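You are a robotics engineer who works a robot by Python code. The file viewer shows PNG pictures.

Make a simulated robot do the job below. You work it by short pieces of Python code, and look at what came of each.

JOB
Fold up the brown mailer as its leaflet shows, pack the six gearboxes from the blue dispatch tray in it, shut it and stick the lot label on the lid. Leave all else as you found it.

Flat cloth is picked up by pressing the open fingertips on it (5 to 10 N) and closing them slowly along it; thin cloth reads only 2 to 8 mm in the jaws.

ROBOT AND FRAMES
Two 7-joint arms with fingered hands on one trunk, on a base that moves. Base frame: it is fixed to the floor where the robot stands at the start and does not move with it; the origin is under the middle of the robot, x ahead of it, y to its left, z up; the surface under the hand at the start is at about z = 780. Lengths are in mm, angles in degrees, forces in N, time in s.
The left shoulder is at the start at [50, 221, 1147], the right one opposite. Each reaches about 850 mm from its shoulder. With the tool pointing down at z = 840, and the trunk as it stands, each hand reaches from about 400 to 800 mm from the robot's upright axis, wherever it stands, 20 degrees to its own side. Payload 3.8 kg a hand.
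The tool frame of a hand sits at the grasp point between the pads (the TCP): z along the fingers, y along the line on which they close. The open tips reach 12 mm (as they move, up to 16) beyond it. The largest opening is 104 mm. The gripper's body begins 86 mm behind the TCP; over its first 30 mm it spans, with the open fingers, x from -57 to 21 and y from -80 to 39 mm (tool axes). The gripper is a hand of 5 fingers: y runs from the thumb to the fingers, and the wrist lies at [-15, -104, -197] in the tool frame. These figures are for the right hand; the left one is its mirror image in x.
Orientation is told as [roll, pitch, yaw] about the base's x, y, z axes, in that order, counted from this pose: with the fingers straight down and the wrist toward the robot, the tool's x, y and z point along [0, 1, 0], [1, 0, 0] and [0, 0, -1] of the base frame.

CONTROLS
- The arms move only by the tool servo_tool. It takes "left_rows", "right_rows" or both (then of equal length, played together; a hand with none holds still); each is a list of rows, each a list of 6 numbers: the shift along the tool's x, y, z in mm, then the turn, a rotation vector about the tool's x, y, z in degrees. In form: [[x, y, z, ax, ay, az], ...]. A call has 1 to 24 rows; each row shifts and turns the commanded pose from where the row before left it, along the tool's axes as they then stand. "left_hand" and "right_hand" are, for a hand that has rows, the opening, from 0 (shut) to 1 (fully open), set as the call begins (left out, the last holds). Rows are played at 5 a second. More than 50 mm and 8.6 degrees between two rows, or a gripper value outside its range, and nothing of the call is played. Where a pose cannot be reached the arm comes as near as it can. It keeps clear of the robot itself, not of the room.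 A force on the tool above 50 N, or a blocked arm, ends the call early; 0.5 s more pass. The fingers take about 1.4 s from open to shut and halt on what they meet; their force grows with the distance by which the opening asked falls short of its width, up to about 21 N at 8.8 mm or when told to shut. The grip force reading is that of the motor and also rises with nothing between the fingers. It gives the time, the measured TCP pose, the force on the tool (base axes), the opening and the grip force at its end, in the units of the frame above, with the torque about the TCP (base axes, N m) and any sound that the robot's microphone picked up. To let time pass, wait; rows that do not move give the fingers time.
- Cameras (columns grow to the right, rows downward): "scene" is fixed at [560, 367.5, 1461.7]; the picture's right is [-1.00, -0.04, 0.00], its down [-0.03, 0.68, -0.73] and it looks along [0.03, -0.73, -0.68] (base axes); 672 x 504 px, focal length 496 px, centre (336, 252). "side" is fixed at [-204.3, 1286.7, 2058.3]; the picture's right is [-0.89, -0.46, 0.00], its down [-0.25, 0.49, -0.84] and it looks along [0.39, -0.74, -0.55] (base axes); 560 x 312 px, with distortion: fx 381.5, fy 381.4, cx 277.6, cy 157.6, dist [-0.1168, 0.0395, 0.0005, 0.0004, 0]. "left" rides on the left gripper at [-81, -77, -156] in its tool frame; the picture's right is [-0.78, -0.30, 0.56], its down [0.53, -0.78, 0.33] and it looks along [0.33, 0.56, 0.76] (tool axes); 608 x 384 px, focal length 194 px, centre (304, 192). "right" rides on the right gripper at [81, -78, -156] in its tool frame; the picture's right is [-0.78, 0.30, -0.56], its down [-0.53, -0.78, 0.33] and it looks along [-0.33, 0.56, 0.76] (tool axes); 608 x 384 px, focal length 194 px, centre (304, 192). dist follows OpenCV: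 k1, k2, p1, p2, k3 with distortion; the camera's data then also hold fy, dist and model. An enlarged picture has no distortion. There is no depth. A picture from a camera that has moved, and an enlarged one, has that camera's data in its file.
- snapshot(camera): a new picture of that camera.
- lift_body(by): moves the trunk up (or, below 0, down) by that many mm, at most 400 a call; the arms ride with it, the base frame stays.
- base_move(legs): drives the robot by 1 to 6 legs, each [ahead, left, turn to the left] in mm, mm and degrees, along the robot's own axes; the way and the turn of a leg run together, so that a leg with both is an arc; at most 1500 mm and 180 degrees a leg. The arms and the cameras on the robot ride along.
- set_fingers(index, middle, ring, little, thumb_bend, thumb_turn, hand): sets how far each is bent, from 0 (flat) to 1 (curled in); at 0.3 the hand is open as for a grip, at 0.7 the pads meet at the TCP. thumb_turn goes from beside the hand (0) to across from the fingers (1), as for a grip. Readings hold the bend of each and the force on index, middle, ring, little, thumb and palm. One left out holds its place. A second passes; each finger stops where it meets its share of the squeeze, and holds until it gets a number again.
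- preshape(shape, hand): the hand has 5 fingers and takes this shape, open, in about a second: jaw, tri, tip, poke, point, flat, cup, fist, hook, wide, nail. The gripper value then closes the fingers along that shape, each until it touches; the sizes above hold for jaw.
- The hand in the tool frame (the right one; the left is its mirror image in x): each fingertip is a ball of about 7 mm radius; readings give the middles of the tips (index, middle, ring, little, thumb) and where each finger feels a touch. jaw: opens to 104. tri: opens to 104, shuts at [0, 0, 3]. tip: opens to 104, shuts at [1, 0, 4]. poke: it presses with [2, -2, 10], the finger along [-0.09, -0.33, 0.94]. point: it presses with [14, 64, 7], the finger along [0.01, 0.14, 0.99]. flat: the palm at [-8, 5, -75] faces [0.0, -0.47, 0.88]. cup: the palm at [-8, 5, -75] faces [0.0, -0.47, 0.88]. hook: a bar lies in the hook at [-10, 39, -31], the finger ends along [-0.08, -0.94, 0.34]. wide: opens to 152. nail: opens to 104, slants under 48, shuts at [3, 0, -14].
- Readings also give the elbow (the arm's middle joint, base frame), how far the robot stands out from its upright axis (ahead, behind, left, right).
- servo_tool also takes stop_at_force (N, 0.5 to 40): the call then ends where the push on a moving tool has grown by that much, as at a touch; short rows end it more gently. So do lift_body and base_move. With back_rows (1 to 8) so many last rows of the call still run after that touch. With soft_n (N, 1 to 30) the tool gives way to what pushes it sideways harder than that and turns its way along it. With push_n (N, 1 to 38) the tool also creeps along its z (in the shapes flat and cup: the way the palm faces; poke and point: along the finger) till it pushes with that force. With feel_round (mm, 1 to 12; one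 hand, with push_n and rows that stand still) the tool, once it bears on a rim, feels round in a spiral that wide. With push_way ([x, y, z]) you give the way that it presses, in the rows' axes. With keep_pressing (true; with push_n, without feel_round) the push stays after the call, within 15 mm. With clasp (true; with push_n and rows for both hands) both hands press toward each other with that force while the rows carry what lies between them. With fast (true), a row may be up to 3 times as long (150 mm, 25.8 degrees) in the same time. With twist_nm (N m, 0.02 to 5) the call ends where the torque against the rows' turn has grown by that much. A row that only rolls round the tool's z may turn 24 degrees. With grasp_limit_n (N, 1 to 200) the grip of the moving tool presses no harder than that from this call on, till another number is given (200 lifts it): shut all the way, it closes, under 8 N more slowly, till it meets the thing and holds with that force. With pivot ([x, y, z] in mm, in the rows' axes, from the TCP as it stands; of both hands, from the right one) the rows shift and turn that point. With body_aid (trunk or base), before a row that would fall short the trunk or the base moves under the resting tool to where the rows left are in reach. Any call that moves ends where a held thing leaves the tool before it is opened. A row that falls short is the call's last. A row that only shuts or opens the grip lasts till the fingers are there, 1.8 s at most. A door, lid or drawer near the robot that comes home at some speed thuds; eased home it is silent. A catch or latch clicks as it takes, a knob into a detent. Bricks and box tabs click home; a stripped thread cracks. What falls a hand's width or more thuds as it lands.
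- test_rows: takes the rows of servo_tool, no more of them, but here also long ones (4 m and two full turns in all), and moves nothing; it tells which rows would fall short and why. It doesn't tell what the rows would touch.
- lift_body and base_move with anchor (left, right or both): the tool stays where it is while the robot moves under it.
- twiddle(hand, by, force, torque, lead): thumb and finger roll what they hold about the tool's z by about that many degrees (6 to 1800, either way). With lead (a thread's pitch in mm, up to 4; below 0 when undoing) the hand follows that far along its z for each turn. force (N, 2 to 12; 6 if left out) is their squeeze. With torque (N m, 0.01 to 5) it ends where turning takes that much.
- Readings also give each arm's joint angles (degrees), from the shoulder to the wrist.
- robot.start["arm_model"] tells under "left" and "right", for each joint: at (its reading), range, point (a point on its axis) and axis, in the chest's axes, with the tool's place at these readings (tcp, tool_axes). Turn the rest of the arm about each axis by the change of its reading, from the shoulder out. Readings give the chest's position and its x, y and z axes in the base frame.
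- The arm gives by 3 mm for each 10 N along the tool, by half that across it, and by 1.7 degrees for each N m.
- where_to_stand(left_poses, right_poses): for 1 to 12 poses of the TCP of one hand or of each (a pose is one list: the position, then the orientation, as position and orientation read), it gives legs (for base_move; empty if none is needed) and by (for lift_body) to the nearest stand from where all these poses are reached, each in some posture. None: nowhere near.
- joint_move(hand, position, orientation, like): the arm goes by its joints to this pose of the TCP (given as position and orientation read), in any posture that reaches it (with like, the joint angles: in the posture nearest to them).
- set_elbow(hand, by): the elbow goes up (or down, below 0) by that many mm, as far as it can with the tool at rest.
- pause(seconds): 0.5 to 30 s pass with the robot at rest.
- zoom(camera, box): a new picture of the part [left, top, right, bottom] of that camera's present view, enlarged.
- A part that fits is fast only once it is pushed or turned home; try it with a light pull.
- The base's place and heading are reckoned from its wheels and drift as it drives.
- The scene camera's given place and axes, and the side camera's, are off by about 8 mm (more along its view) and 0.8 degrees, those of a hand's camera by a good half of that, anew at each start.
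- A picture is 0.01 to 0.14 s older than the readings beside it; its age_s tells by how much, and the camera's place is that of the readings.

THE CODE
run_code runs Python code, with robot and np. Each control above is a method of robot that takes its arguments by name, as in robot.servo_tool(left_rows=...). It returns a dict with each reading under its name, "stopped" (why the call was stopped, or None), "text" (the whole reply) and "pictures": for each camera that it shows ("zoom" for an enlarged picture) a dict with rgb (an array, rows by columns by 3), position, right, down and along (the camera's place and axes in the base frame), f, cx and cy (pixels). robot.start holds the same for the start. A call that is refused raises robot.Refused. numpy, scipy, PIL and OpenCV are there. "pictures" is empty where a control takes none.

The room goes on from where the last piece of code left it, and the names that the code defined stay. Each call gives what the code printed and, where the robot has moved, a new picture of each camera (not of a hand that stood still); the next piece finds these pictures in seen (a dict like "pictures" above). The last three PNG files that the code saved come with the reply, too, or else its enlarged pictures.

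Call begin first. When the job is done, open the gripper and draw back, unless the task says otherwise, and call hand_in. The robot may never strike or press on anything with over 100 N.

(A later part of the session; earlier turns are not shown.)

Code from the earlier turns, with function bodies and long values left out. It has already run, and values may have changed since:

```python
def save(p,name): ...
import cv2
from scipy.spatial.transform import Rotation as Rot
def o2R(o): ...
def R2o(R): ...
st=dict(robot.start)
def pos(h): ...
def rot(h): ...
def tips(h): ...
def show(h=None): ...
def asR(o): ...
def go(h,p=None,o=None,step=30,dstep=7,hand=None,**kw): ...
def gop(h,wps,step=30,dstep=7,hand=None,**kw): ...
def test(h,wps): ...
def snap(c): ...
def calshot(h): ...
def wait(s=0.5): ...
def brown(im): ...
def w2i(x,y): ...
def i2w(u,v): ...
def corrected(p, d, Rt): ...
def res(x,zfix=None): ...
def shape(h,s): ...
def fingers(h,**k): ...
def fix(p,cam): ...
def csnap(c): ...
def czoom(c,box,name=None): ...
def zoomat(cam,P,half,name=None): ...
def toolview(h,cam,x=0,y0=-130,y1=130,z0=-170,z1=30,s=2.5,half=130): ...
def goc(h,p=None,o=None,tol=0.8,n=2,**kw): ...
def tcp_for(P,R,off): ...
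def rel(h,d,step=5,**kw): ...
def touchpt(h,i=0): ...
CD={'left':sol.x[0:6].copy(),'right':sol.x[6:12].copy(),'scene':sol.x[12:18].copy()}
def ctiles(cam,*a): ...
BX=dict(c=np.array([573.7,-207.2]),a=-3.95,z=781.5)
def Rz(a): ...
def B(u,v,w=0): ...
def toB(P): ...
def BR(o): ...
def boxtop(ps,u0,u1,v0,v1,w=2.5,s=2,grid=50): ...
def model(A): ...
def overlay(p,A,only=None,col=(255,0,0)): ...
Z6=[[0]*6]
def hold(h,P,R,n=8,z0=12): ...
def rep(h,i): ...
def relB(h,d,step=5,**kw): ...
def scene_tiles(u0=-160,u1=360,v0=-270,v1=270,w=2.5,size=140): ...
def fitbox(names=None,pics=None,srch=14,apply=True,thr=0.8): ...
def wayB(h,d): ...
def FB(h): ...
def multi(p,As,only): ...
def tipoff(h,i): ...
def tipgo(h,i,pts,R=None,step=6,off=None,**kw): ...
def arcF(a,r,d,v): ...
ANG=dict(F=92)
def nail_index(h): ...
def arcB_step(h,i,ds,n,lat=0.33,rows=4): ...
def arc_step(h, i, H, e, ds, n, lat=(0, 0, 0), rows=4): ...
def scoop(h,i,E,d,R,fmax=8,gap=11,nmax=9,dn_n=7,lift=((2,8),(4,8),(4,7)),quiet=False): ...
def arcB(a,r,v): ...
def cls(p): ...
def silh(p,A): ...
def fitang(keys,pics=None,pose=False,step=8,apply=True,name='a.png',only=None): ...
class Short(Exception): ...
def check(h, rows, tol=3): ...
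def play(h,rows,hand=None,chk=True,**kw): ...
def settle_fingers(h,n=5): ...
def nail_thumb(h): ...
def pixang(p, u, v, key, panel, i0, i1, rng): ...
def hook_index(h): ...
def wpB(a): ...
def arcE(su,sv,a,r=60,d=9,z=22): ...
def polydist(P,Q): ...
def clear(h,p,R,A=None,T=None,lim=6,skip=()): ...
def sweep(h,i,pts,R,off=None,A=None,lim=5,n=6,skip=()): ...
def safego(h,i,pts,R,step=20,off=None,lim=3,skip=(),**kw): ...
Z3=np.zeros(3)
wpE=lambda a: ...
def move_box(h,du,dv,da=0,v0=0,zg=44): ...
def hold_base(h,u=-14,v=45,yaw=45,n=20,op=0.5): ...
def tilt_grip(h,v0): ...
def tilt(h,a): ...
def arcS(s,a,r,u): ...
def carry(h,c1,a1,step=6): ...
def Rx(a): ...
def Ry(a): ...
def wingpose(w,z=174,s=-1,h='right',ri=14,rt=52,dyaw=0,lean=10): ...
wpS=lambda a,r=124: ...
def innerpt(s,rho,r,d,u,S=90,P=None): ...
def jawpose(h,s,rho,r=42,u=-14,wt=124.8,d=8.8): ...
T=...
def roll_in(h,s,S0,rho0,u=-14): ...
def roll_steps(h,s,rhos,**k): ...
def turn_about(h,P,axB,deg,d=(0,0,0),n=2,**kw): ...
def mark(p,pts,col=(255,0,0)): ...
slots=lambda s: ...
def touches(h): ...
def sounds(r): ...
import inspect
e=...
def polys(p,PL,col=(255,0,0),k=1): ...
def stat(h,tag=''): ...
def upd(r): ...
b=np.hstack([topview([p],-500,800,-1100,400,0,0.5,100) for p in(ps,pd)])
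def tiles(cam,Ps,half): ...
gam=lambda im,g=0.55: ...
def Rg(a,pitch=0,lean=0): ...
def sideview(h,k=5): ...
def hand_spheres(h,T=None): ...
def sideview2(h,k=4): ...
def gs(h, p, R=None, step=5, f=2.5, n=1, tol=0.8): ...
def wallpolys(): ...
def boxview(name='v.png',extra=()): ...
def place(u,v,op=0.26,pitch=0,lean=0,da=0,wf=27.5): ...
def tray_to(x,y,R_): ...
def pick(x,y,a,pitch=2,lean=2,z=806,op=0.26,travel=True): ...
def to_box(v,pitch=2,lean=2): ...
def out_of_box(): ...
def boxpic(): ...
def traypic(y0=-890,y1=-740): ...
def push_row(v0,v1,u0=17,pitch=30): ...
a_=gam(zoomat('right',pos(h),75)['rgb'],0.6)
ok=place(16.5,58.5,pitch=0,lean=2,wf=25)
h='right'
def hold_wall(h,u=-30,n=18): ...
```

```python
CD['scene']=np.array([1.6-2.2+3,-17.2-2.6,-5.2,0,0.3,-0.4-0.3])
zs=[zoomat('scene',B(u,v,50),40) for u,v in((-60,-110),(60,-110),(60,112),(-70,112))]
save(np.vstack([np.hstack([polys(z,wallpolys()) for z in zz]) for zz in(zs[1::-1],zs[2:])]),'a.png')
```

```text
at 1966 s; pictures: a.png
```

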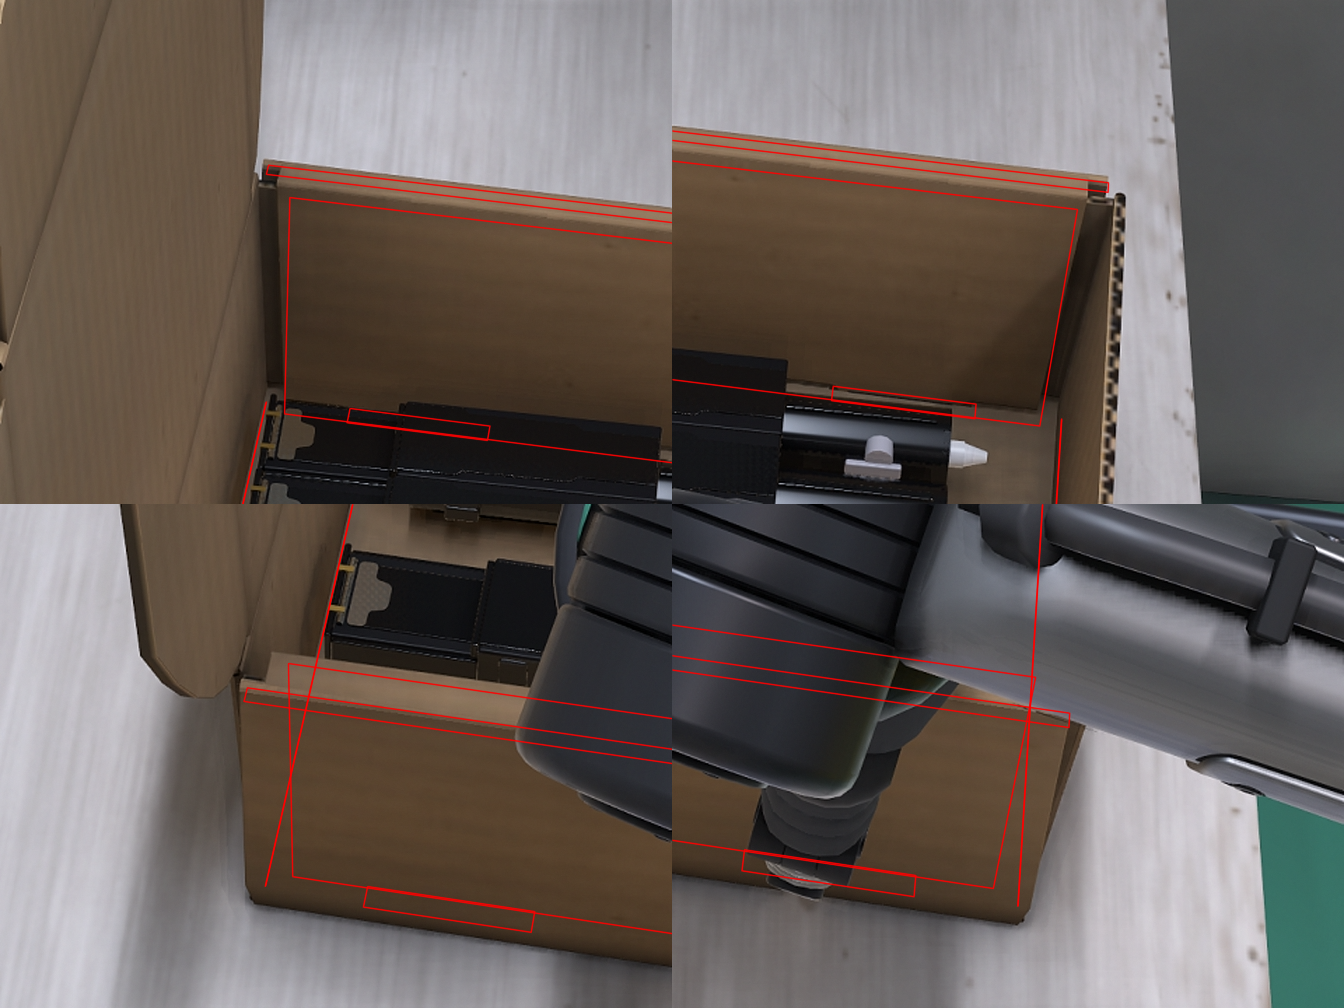

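```python
CD['scene']=np.array([1.4,-16.5,-5.2,0,0.3,-0.7])
from scipy.optimize import minimize
h='right'
fitang(['B','L','T','Wr','Wl'],[zoomat('scene',B(60,0,130),200),csnap('right'),csnap('left')],pose=False,step=2,name=None)
TT={}
for op in(0.2,0.32): play(h,Z6*3,hand=op);wait(0.4);TT[op]=np.array(st['right_fingertips']);print(op,st['right_fingertips'])
def wingframe(s,w,A=None):
    A=dict(ANG if A is None else A);n='l' if s>0 else 'r';A['W'+n]=w;P=model(A)['W'+n]
    O=P[0];b=P[5]-P[0];b/=np.linalg.norm(b);O=O-2*b;e=P[3]-O-64*b;e/=np.linalg.norm(e)
    nn=np.cross(b,e)*s   # inner normal
    return O,b,e,nn,A
O,b,e,nn,_=wingframe(-1,0);print(toB(O),b,e,nn)
def wing_opt(h,s,w,T,x0,ri=17,spheres=None):
    O,b,e,nn,A=wingframe(s,w);M=model(A);N,C,Rad=hand_spheres(h,T);N=np.array(N);n='l' if s>0 else 'r'
    D=np.linalg.norm(T[0]-T[4])
    def pose(x):
        bi,bt,phi,r_i=x
        I=O+b*bi+e*r_i+nn*8.7;dn=8.7+9.3;rt=r_i+np.sqrt(max(1,D*D-dn*dn-(bi-bt)**2));Tt=O+b*bt+e*rt-nn*9.3
        a1=(I-Tt)/np.linalg.norm(I-Tt);a2=-b-a1*(-b@a1);a2/=np.linalg.norm(a2)
        t1=(T[0]-T[4])/D;t2=np.array([0,0,1.])-t1*t1[2];t2/=np.linalg.norm(t2)
        R_=Rot.from_rotvec(np.radians(phi)*a1).as_matrix()@np.c_[a1,a2,np.cross(a1,a2)]@np.c_[t1,t2,np.cross(t1,t2)].T
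        return I-R_@T[0],R_,rt
    tipm=(np.linalg.norm(C-T[0],axis=1)<14)|(np.linalg.norm(C-T[4],axis=1)<14)
    def gaps(x):
        p,R_,rt=pose(x);Q=p+C@R_.T;g=[]
        for k in('L','T','W'+n):
            d=polydist(M[k],Q)-1.5-Rad
            d=np.where(tipm,d+4,d) if k!='T' else d
            g.append(d)
        return np.array(g),rt
    def cost(x):
        g,rt=gaps(x);edge_t=142.5-19.5*rt/57;edge_i=142.5-19.5*x[3]/57
        return (np.maximum(0,4-g)**2).sum()+0.3*max(0,12-(edge_t-x[1]))**2+0.3*max(0,12-(edge_i-x[0]))**2+1.0*max(0,rt-49)**2+0.02*(rt-49)**2+0.002*((x[0]-x[1])**2+x[2]**2)+0.004*((x-x0)**2).sum()
    r=minimize(cost,x0,method='Powell',options=dict(xtol=0.2,ftol=1e-3));x=r.x;p,R_,rt=pose(x);g,_=gaps(x);k=np.unravel_index(g.argmin(),g.shape)
    return x,p,R_,rt,(round(g.min(),1),['L','T','W'][k[0]],N[k[1]])
T=TT[0.2]*0.5+TT[0.32]*0.5;x0=np.array([120,112,0,16.])
WP={}
for w in(0,20,40,60,80,95,110,120,130):
    x0,p,R_,rt,g=wing_opt(h,-1,w,T,x0);WP[w]=(p,R_);print(w,np.round(x0),'rt %.0f'%rt,g,toB(p),R2o(Rz(-BX['a'])@R_))
```

```text
fitang {'B': 86.4, 'L': 1.2, 'T': 2.3, 'Wr': -2.2, 'Wl': 4.2} [ 505.4 -201.6] -8.18 cost 8000
Traceback (most recent call last):
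  File "code160", line 6, in <module>
    for op in(0.2,0.32): play(h,Z6*3,hand=op);wait(0.4);TT[op]=np.array(st['right_fingertips']);print(op,st['right_fingertips'])
                                              ~~~~^^^^^
  File "code9", line 2, in wait
    def wait(s=0.5): return upd(robot.pause(seconds=s))
                                ~~~~~~~~~~~^^^^^^^^^^^
Refused: 0.4 is not a number from 0.5 to 30
at 1968 s; pictures: scene, right, side, 2765_zoom.png
```

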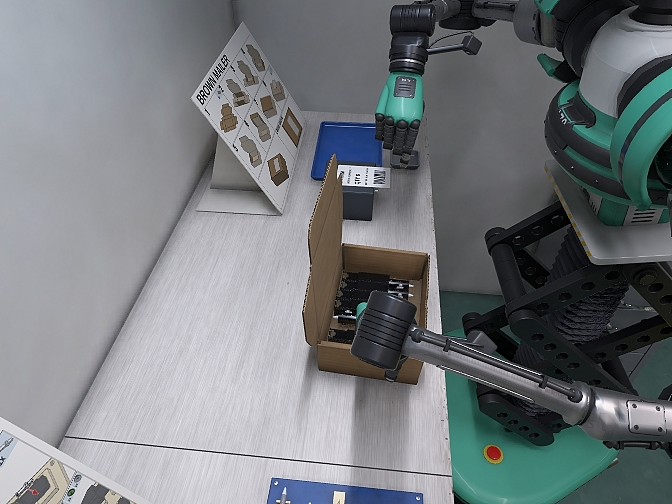

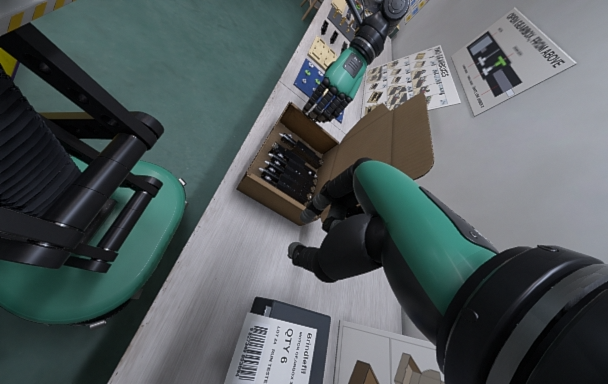

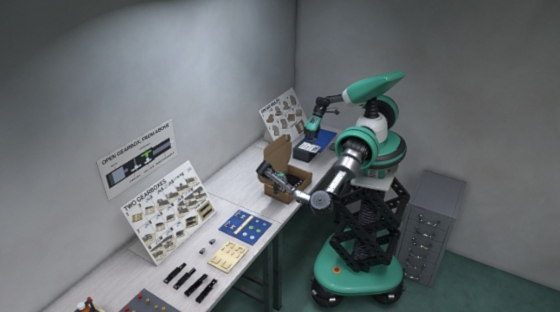

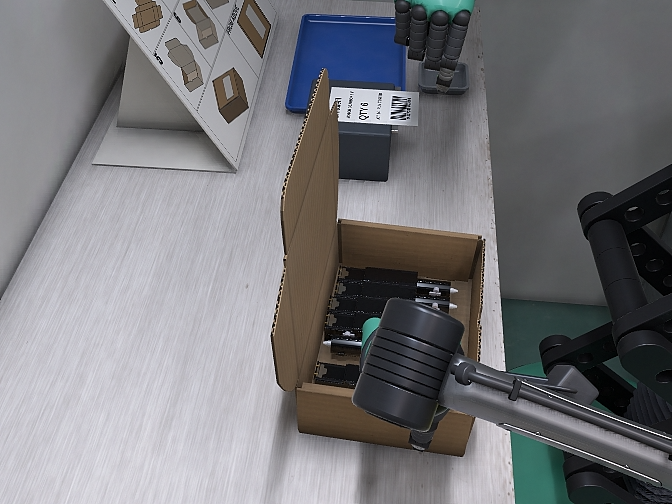

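```python
h='right'
play(h,Z6*3,hand=0.24);wait(0.6);T=np.array(st['right_fingertips']);print(T)
def wingframe(s,w,A=None):
    A=dict(ANG if A is None else A);n='l' if s>0 else 'r';A['W'+n]=w;P=model(A)['W'+n]
    O=P[0];b=P[5]-P[0];b/=np.linalg.norm(b);O=O-2*b;e=P[3]-O-64*b;e/=np.linalg.norm(e)
    nn=np.cross(b,e)*s   # inner normal
    return O,b,e,nn,A
O,b,e,nn,_=wingframe(-1,0);print(toB(O),b,e,nn)
def wing_opt(h,s,w,T,x0):
    O,b,e,nn,A=wingframe(s,w);M=model(A);N,C,Rad=hand_spheres(h,T);N=np.array(N);n='l' if s>0 else 'r'
    D=np.linalg.norm(T[0]-T[4])
    def pose(x):
        bi,bt,phi,r_i=x
        I=O+b*bi+e*r_i+nn*8.7;dn=8.7+9.3;rt=r_i+np.sqrt(max(1,D*D-dn*dn-(bi-bt)**2));Tt=O+b*bt+e*rt-nn*9.3
        a1=(I-Tt)/np.linalg.norm(I-Tt);a2=-b-a1*(-b@a1);a2/=np.linalg.norm(a2)
        t1=(T[0]-T[4])/D;t2=np.array([0,0,1.])-t1*t1[2];t2/=np.linalg.norm(t2)
        R_=Rot.from_rotvec(np.radians(phi)*a1).as_matrix()@np.c_[a1,a2,np.cross(a1,a2)]@np.c_[t1,t2,np.cross(t1,t2)].T
        return I-R_@T[0],R_,rt
    tipm=(np.linalg.norm(C-T[0],axis=1)<14)|(np.linalg.norm(C-T[4],axis=1)<14)
    def gaps(x):
        p,R_,rt=pose(x);Q=p+C@R_.T;g=[]
        for k in('L','T','W'+n):
            d=polydist(M[k],Q)-1.5-Rad
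            d=np.where(tipm,d+4,d) if k!='T' else d
            g.append(d)
        return np.array(g),rt
    def cost(x):
        g,rt=gaps(x);edge_t=142.5-19.5*rt/57;edge_i=142.5-19.5*x[3]/57
        return (np.maximum(0,4-g)**2).sum()+0.3*max(0,12-(edge_t-x[1]))**2+0.3*max(0,12-(edge_i-x[0]))**2+1.0*max(0,rt-49)**2+0.02*(rt-49)**2+0.002*((x[0]-x[1])**2+x[2]**2)+0.004*((x-x0)**2).sum()
    r=minimize(cost,x0,method='Powell',options=dict(xtol=0.2,ftol=1e-3));x=r.x;p,R_,rt=pose(x);g,_=gaps(x);k=np.unravel_index(g.argmin(),g.shape)
    return x,p,R_,rt,(round(g.min(),1),['L','T','W'][k[0]],N[k[1]])
x0=np.array([120,112,0,16.])
WP={}
for w in(0,20,40,60,80,95,110,120,130):
    x0,p,R_,rt,g=wing_opt(h,-1,w,T,x0);WP[w]=(p,R_);print(w,np.round(x0),'rt %.0f'%rt,g,toB(p),R2o(Rz(-BX['a'])@R_))
save(np.zeros((8,8,3),np.uint8),'a.png')
```

```text
[[  0.2  20.3   5. ]
 [ -9.5  -4.1 -46.7]
 [-25.5  -6.5 -55. ]
 [-36.9  -7.9 -60.8]
 [  0.7 -20.5   3.1]]
[  81.3 -105.3   66.4] [ 0. -0.  1.] [-0.1 -1.  -0. ] [-1.   0.1  0. ]
0 [122. 113.  -1.  14.] rt 49 (np.float64(3.5), 'W', np.str_('thumb_tip')) [  87.7 -137.4  187.7] [  1.5 -17.1 117. ]
20 [122. 113.  -1.  14.] rt 49 (np.float64(3.5), 'W', np.str_('thumb_tip')) [  76.7 -135.8  188.2] [  1.8 -16.3  97. ]
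40 [122. 113.  -1.  14.] rt 49 (np.float64(3.5), 'W', np.str_('thumb_tip')) [  66.8 -130.6  188.6] [  1.8 -15.4  77. ]
60 [122. 113.  -1.  14.] rt 49 (np.float64(3.5), 'W', np.str_('thumb_tip')) [  59.4 -122.3  188.9] [  1.4 -14.6  57.1]
80 [122. 113.  -1.  14.] rt 49 (np.float64(3.5), 'W', np.str_('thumb_tip')) [  55.2 -112.   189.1] [  0.8 -14.   37.3]
95 [126. 113.  -2.  15.] rt 49 (np.float64(3.8), 'W', np.str_('thumb_tip')) [  53.9 -103.6  190.9] [ -0.8 -18.1  23. ]
110 [125. 108.  -5.  17.] rt 49 (np.float64(3.8), 'W', np.str_('thumb_tip')) [ 53.9 -94.7 187.9] [ -4.8 -24.7   9.8]
120 [124. 104.  -8.  19.] rt 49 (np.float64(3.8), 'W', np.str_('thumb_tip')) [ 54.9 -88.6 185.3] [ -8.2 -30.    1.8]
130 [124.  99. -12.  22.] rt 49 (np.float64(3.8), 'W', np.str_('thumb_tip')) [ 56.6 -82.2 182.2] [-12.8 -36.3  -5.1]
at 1974 s; pictures: scene, right, side, a.png
```

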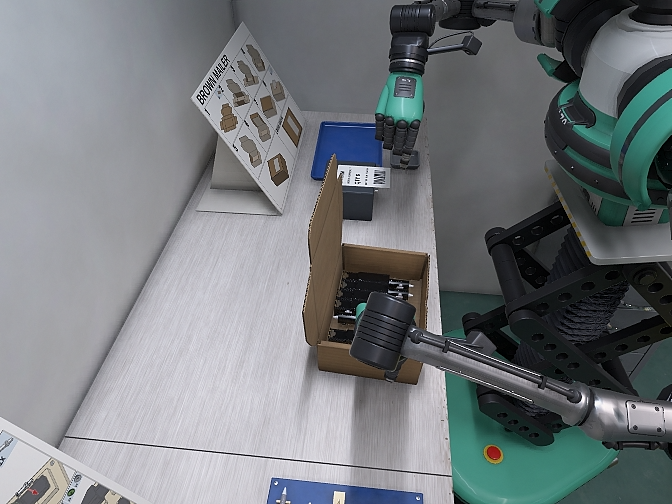

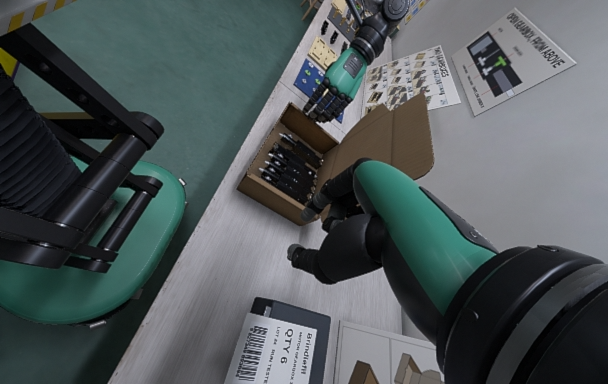

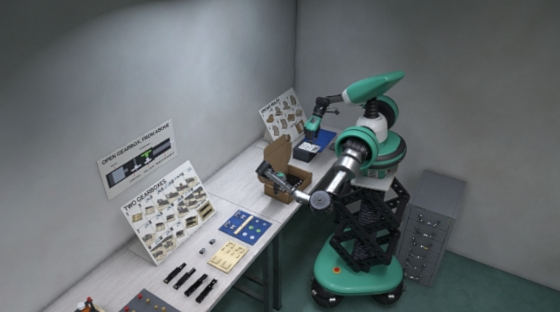

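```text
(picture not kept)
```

```python
h='right';s=-1
def about_crease(s,pose,dw):
    O,b,e,nn,_=wingframe(s,0);Q=Rot.from_rotvec(np.radians(dw)*b*s).as_matrix()
    return O+Q@(pose[0]-O),Q@pose[1]
x1,p,R_,rt,g=wing_opt(h,-1,115,T,np.array([124,105,-7,18.]));print(x1,rt,g)
REF=(p,R_);wp=lambda w:about_crease(s,REF,w-115)
O,b,e,nn,_=wingframe(s,0)
w0=-2;p0,R0=wp(w0)
mid=p0+R0@((T[0]+T[4])/2);Q=Rot.from_rotvec(np.radians(13)*b*s).as_matrix()
pa,Ra=mid+Q@(p0-mid),Q@R0
for dz in(60,40,20,10,0): print(dz,clear(h,pa+b*dz,Ra,dict(ANG,Wr=w0),lim=5))
for w in(0,60,100,115,122,128): print(w,toB(wp(w)[0]),R2o(wp(w)[1]),clear(h,*wp(w),dict(ANG,Wr=w),lim=3))
print(test(h,[(pa+b*60+e*20,Ra),(pa,Ra)]+[wp(w) for w in(30,60,90,125)]))
```

```text
[123.9 105.2  -7.4  17.5] 49.033255127550206 (np.float64(3.8), 'W', np.str_('thumb_tip'))
60 
40 
20 index_tip/Wr:-0 thumb_tip/Wr:-4
10 index_tip/Wr:-4 thumb/Wr:4 thumb_tip/Wr:-4
0 index/Wr:0 index_tip/Wr:-4 thumb/Wr:4 thumb_tip/Wr:-4
0 [  87.6 -140.3  184.4] [-0.1  0.  -2. ] index_tip/Wr:0 thumb_tip/Wr:-0
60 [  56.7 -123.8  185.7] [ -2.3  -1.  -61.9] index_tip/Wr:-0 thumb_tip/Wr:-0
100 [  51.8 -100.4  185.9] [  -2.8   -2.6 -101.9] index_tip/Wr:0 thumb_tip/Wr:-0
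115 [ 54.2 -91.6 185.8] [  -2.7   -3.2 -116.9] index_tip/Wr:-0 thumb_tip/Wr:-0
122 [ 56.1 -87.8 185.7] [  -2.6   -3.5 -123.9] index/L:2 index_tip/L:2 index_tip/Wr:0 thumb_tip/Wr:-0
128 [ 58.1 -84.7 185.6] [  -2.5   -3.8 -129.9] index/L:-1 index_tip/L:-1 index/T:2 index_tip/Wr:0 thumb_tip/Wr:-0
right hand would fall short: row 1, 2, 3, 4, 5, 6 (row 1: joint 4 at its end (1 is at the shoulder); short by 94.0 mm and 70.0 degrees; no clear posture reaches the last pose from here; it does with the base 71.0 mm ahead and 71.0 to the left and the trunk moved by -150.0; with body_aid the robot looks for a place from which the rows are in reach)
right fingertips at the last pose, as now bent (base frame): [[534.0, -547.0, 1031.0], [563.0, -497.0, 1039.0], [555.0, -481.0, 1040.0], [549.0, -469.0, 1041.0], [551.0, -530.0, 998.0]]
at 1974 s; pictures: scene, side
```

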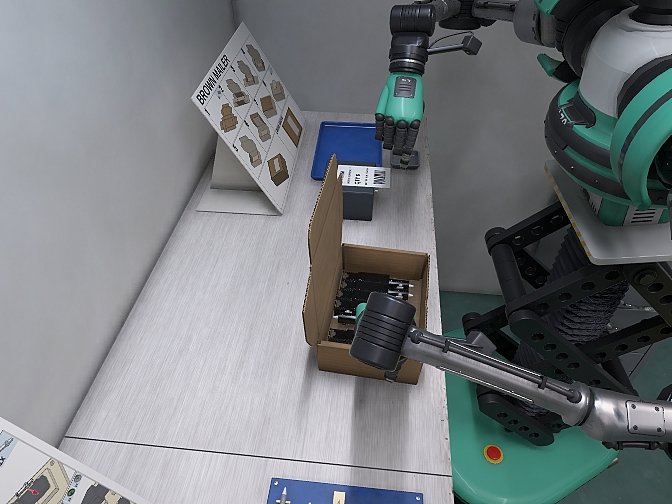

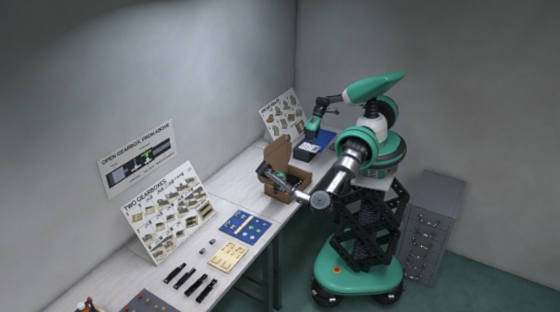

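```python
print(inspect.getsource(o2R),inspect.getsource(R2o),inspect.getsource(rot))
R0=np.array([[0,1,0],[1,0,0],[0,0,-1.]]).T
print(R2o(rot('right')),st['right_orientation'])
h='right';s=-1
pw,Rw=wp(w0)
mid=pw+Rw@((T[0]+T[4])/2);Q=Rot.from_rotvec(np.radians(-13)*b*s).as_matrix()
pa,Ra=mid+Q@(pw-mid),Q@Rw
for dz in(60,40,20,10,0): print(dz,clear(h,pa+b*dz,Ra,dict(ANG,Wr=w0),lim=5))
for w in(0,60,115): print(w,toB(wp(w)[0]),R2o(wp(w)[1]))
print(R2o(Ra));print(test(h,[(pa+b*60+e*20,Ra),(pa,Ra)]+[wp(w) for w in(30,60,90,125)]))
```

```text
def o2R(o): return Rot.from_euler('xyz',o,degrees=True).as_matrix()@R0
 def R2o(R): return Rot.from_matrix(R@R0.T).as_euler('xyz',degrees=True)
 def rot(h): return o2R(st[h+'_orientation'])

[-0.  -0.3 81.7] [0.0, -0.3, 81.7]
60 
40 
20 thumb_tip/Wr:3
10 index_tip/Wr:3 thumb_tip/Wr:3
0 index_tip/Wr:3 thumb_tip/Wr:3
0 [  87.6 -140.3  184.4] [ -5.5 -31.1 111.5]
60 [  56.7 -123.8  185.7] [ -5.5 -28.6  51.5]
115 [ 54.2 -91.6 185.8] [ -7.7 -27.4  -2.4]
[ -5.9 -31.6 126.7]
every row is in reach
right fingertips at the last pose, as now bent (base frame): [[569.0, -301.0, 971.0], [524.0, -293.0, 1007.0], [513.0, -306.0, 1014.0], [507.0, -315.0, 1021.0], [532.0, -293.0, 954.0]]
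at 1974 s; pictures: scene, side
```

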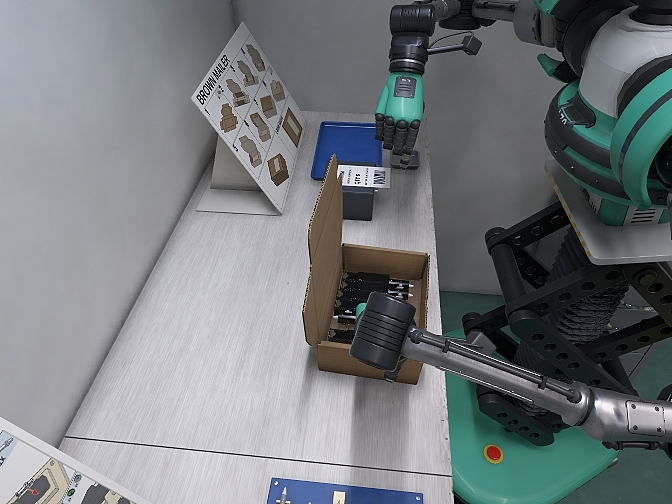

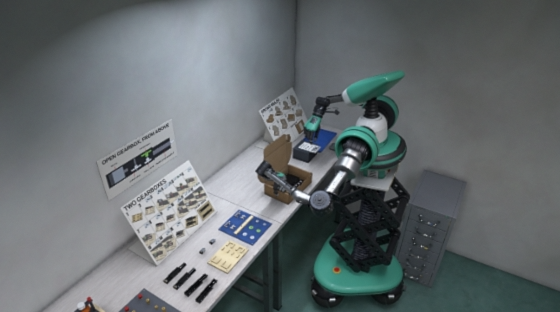

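```python
h='right'
safego(h,0,[tuple(toB(pa+b*70+e*45))],Ra,25,Z3)
goc(h,pa+b*45+e*5,Ra,n=2,step=10);show(h)
z=zoomat('right',pa,110);zs=zoomat('scene',pa,70);zl=zoomat('left',pa,70)
save(np.hstack([overlay(z,ANG),overlay(zl,ANG)]),'a.png');save(overlay(zs,ANG),'b.png');save(cv2.resize(z['rgb'],None,fx=1.5,fy=1.5),'c.png')
```

```text
R p [ 574.8 -357.6 1010.1] o [ -5.8 -31.7 126.7] F [0.4 0.5 0.3] w 20.5 ff [0.1, 0.0, 0.0, 0.0, 0.1, 0.0] t 1978.6
at 1979 s; pictures: scene, right, side, a.png, b.png, c.png
```

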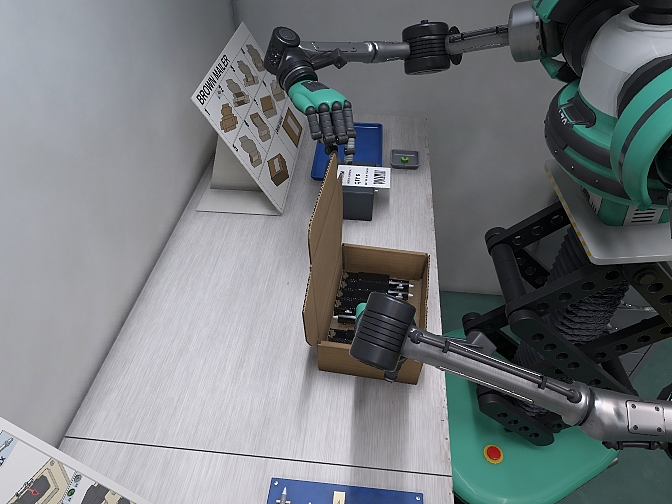

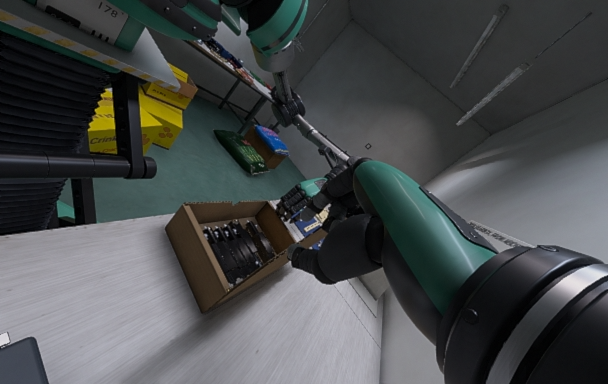

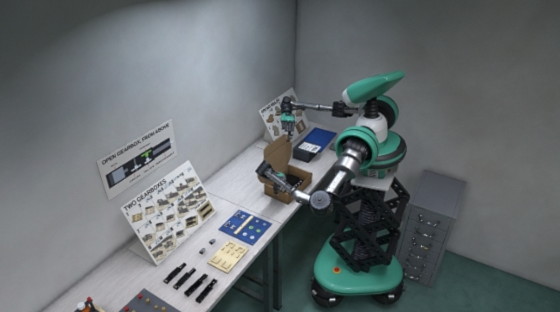

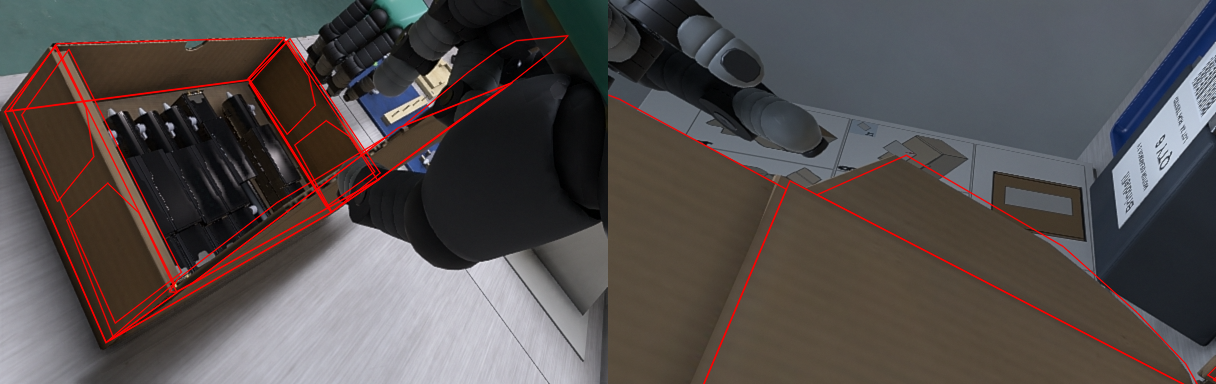

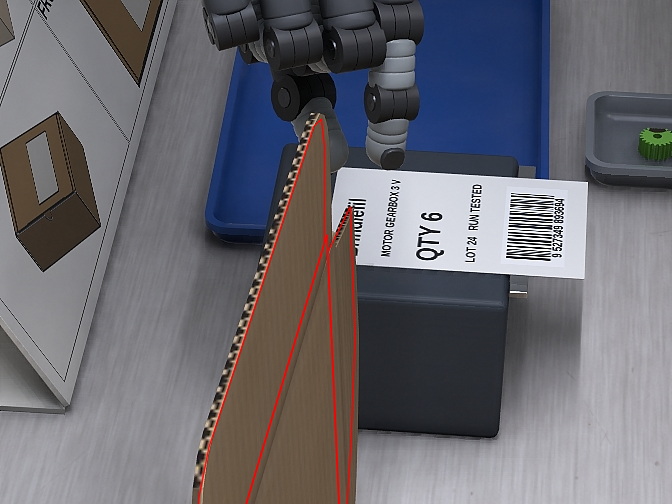

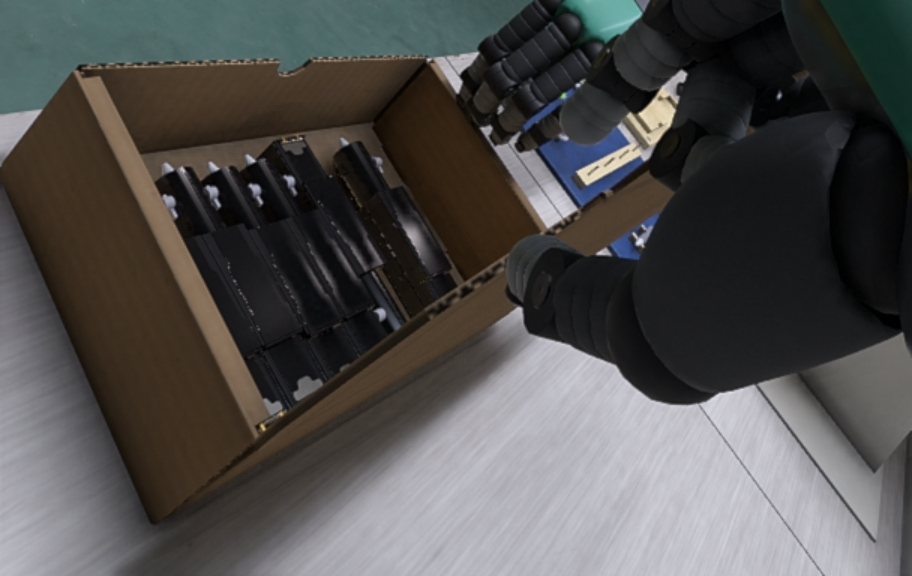

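```python
h='right';s=-1
def wrep(h,s,w):
    O,b,e,nn,_=wingframe(s,w);out=[]
    for i in(0,4):
        t=touchpt(h,i);out.append(None if t is None else np.round([(t-O)@b,(t-O)@e,(t-O)@nn]))
    print('w',w,'idx',out[0],'th',out[1],st[h+'_finger forces'],np.round(FB(h),1),'holder',np.round(FB('left' if h=='right' else 'right'),1))
ok=gs(h,pa+b*25,Ra,step=4,f=2) and gs(h,pa,Ra,step=3,f=2);print(ok)
if ok:
    go(h,*wp(0));wrep(h,s,0)
    for w in(15,30,50):
        gop(h,[wp(w-5),wp(w)],6,3);wrep(h,s,w)
        if st['stopped']: break
    ANG['Wr']=w
z=zoomat('right',pos(h),130);zs=zoomat('scene',pos(h),90);zl=zoomat('left',pos(h),90)
save(np.hstack([overlay(z,ANG),overlay(zl,ANG)]),'a.png');save(overlay(zs,ANG),'b.png')
```

```text
True
w 0 idx None th None [0.0, 0.0, 0.1, 0.0, 0.2, 0.0] [ 0.5  0.7 -1. ] holder [-0.6  3.4 19. ]
w 15 idx [126.  21.   3.] th [108.  47.  -2.] [0.9, 0.0, 0.0, 0.0, 1.4, 0.0] [-0.3  0.7 -0.3] holder [-1.   2.  18.2]
w 30 idx [122.  21.   2.] th [105.  48.  -3.] [1.5, 0.0, 0.0, 0.0, 2.1, 0.0] [-0.4 -1.1  0.8] holder [-2.6  3.3 17.7]
w 50 idx [124.  18.   3.] th [106.  46.  -5.] [1.0, 0.0, 0.0, 0.0, 2.5, 0.0] [ 0.7 -0.8 -0.3] holder [-0.8  1.1 18.2]
at 1990 s; pictures: scene, right, side, a.png, b.png
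```

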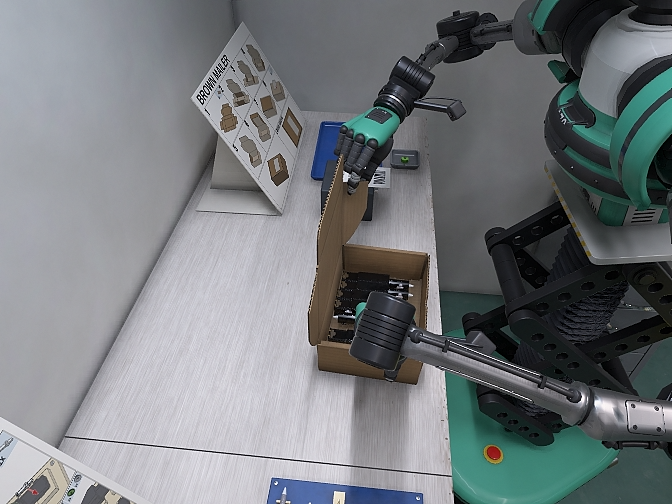

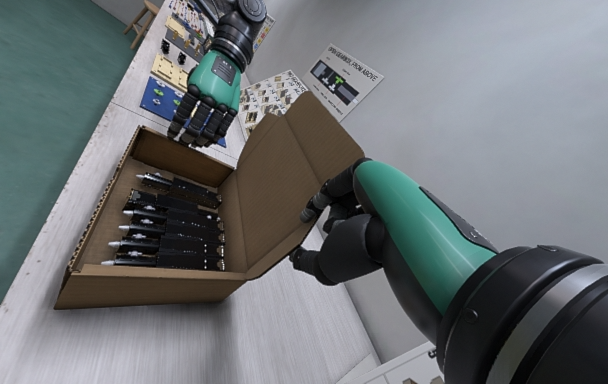

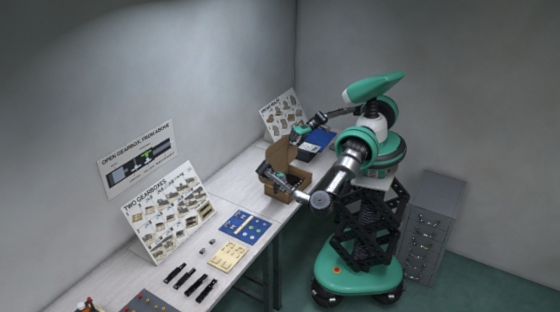

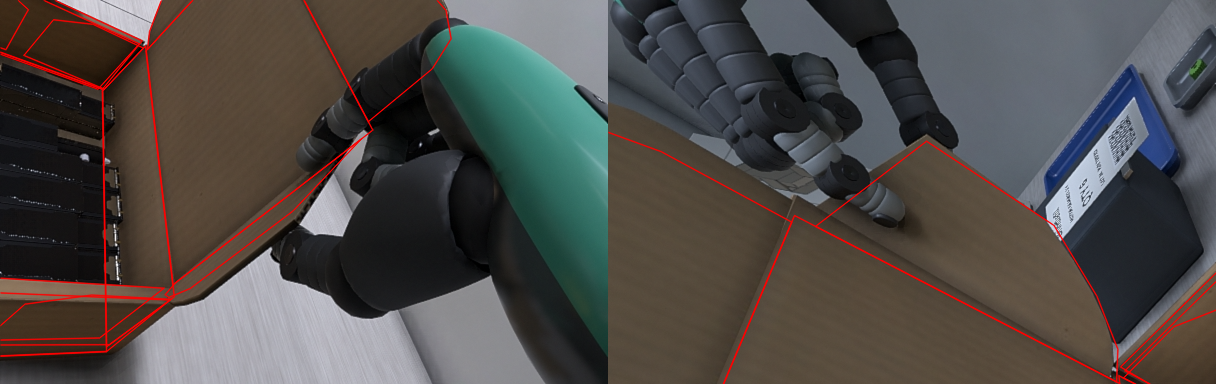

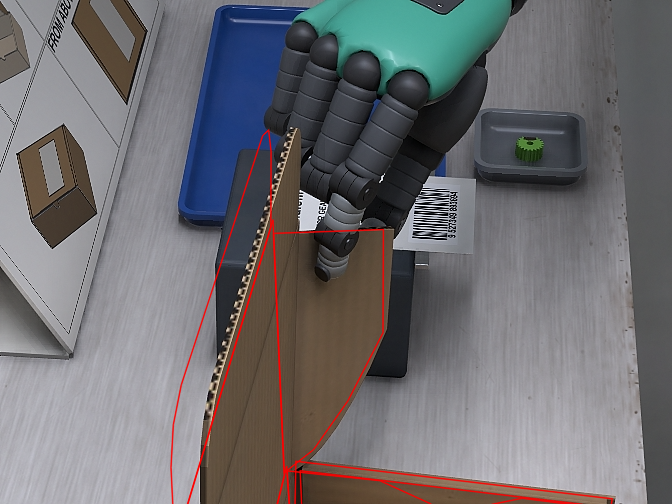

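```python
h='right';s=-1
for w in(62,74,85,95):
    gop(h,[wp(w-5),wp(w)],6,3);wrep(h,s,w)
    if st['stopped'] or max(st[h+'_finger forces'])>10: break
ANG['Wr']=w
z=zoomat('right',pos(h),130);zs=zoomat('scene',pos(h)-[0,0,40],110);zl=zoomat('left',pos(h),110)
save(np.hstack([overlay(z,ANG),overlay(zl,ANG)]),'a.png');save(overlay(zs,ANG),'b.png')
```

```text
w 62 idx [123.  19.   0.] th [105.  49.  -8.] [1.7, 0.1, 0.1, 0.1, 2.7, 0.0] [ 1.2 -0.5 -0.2] holder [-2.2  2.9 16.7]
  gop right err 2.3 stopped in row 5 (right hand): the held thing left the tool; the commanded pose is now the measured one
w 74 idx [124.  17.  -0.] th [103.  49.  -7.] [0.7, 0.0, 0.0, 0.0, 2.4, 0.0] [ 0.4 -1.3 -0.9] holder [-1.3  2.1 19.5]
at 1994 s; pictures: scene, right, side, a.png, b.png
```

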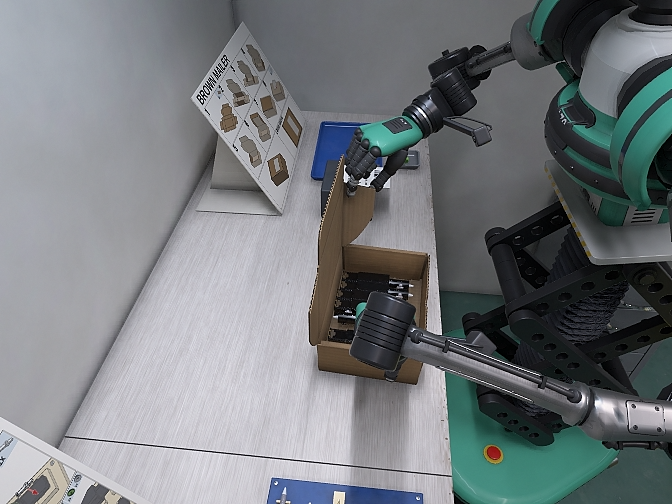

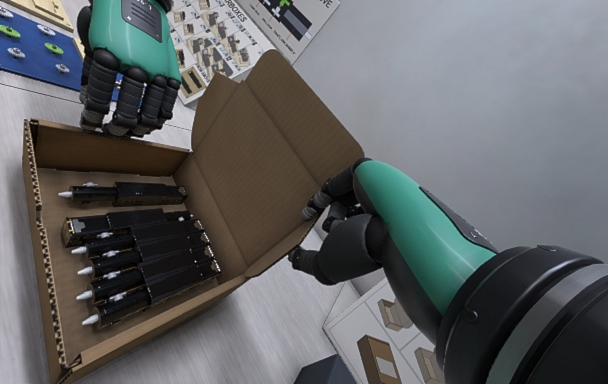

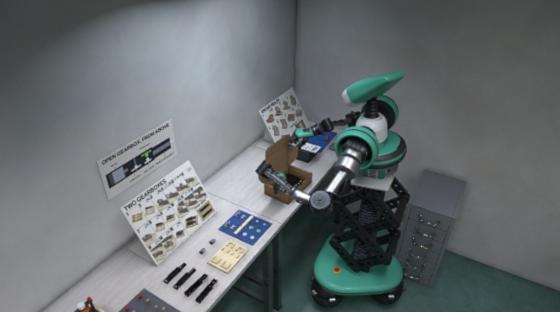

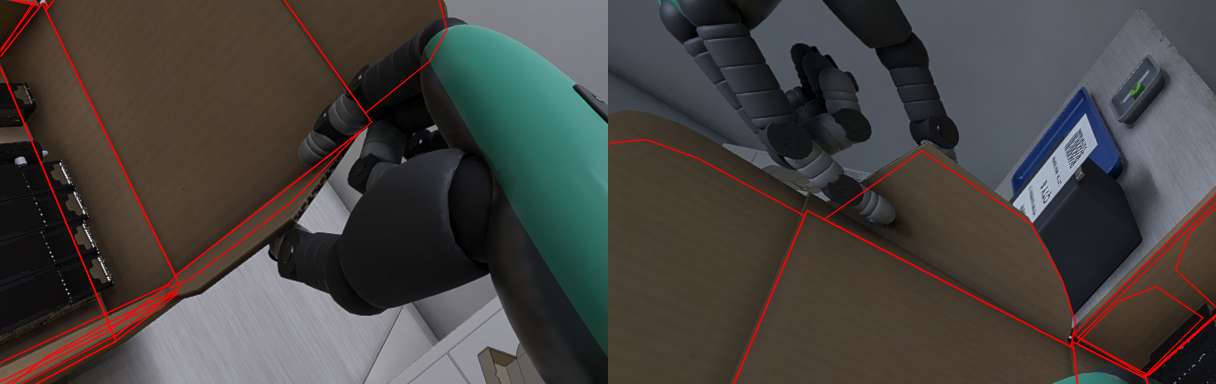

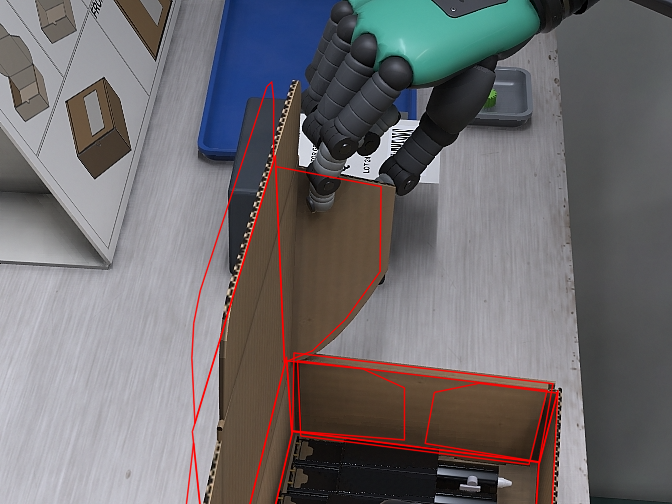

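```python
h='right';s=-1
def gop2(h,wps,*a,**k):
    r=gop(h,wps,*a,**k)
    for i in range(3):
        if r['stopped'] and 'left the tool' in r['stopped']: r=gop(h,wps[-1:],*a,**k)
    return r
for w in(82,90,98,106,114):
    gop2(h,[wp(w)],4,2.5);wrep(h,s,w)
    if st['stopped'] or max(st[h+'_finger forces'])>10: break
ANG['Wr']=w
z=zoomat('right',pos(h),130);zs=zoomat('scene',pos(h)-[0,0,40],110);zl=zoomat('left',pos(h),110)
save(np.hstack([overlay(z,ANG),overlay(zl,ANG)]),'a.png');save(overlay(zs,ANG),'b.png')
```

```text
w 82 idx None th [107.  50.  -2.] [0.2, 0.0, 0.1, 0.0, 2.3, 0.0] [ 1.  -2.6 -1.3] holder [-1.3  2.8 18. ]
w 90 idx None th [105.  48.  -4.] [0.1, 0.0, 0.0, 0.0, 1.9, 0.0] [ 0.1 -2.4  0.3] holder [-0.9  3.5 17. ]
w 98 idx None th [104.  49.  -2.] [0.0, 0.0, 0.1, 0.0, 2.1, 0.0] [ 0.4 -2.1  0.2] holder [-1.   2.3 17.1]
w 106 idx None th [105.  49.  -6.] [0.1, 0.1, 0.0, 0.1, 1.9, 0.0] [ 0.4 -1.8 -0.6] holder [-0.4  2.  17.9]
w 114 idx None th [107.  47.  -3.] [0.1, 0.0, 0.0, 0.0, 1.6, 0.1] [-0.1 -2.2 -0.1] holder [-0.9  1.5 17.9]
at 2000 s; pictures: scene, right, side, a.png, b.png
```

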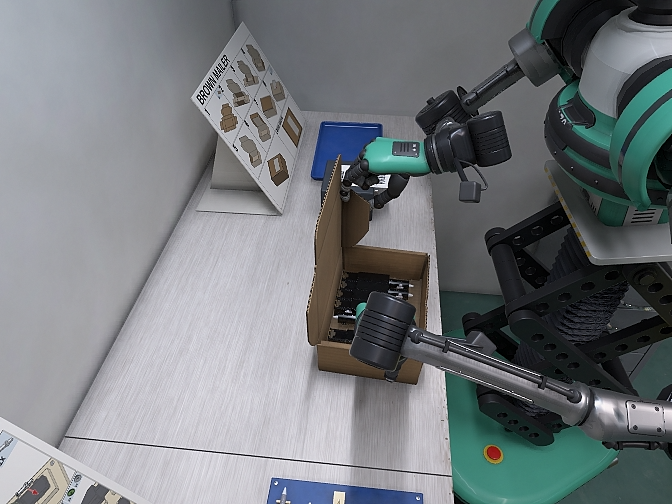

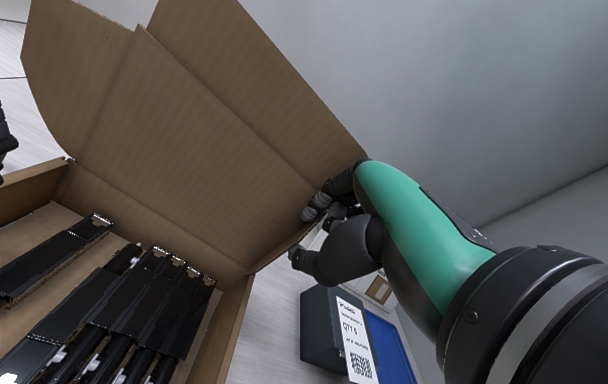

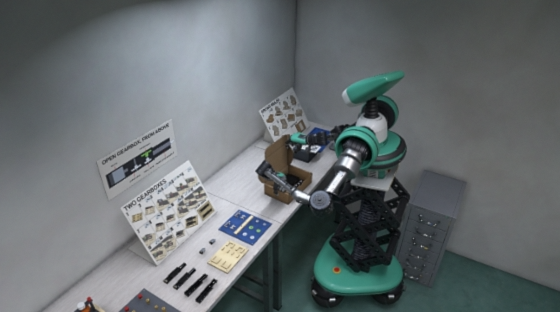

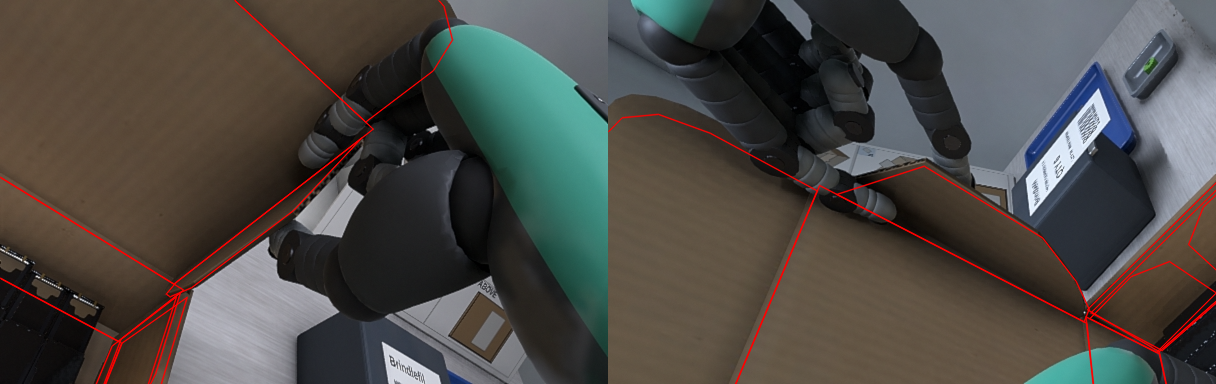

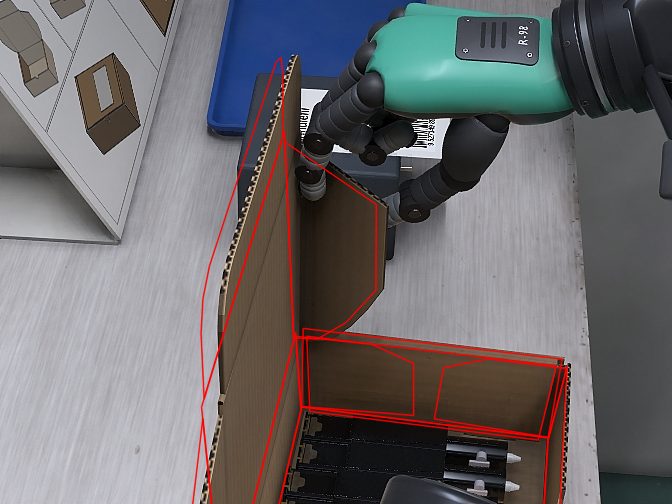

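```python
h='right';s=-1
P114=(pos(h).copy(),rot(h).copy())
for k in range(2):
    gop2(h,[(pos(h)+Rz(BX['a'])@[0.7,5,0],rot(h))],2);wrep(h,s,120+6*k)
A0=dict(ANG)
fitang(['L','Wr'],[zoomat('scene',B(60,-40,140),140),csnap('left')],pose=False,step=3,name=None)
zs=zoomat('scene',pos(h)-[0,0,40],110);zl=zoomat('left',pos(h),110)
save(np.hstack([overlay(zs,ANG)[:384],overlay(zl,ANG)]),'a.png')
wait(20);wrep(h,s,ANG['Wr'])
```

```text
w 120 idx None th [106.  49.  -3.] [0.1, 0.1, 0.0, 0.0, 1.9, 0.0] [ 0.2 -2.8  0.3] holder [ 1.1  2.1 17.1]
w 126 idx None th [105.  50.  -3.] [0.0, 0.1, 0.1, 0.0, 1.8, 0.0] [-0.2 -2.8  0.1] holder [-0.5  2.2 17.6]
fitang {'L': 2.7, 'Wr': 124.1} [ 505.4 -201.6] -8.18 cost 5711
w 124.125 idx None th [108.  48.   1.] [0.1, 0.0, 0.0, 0.1, 1.1, 0.0] [-0.3 -1.3  0.3] holder [-0.6  1.2 17.8]
at 2022 s; pictures: scene, right, side, a.png
```

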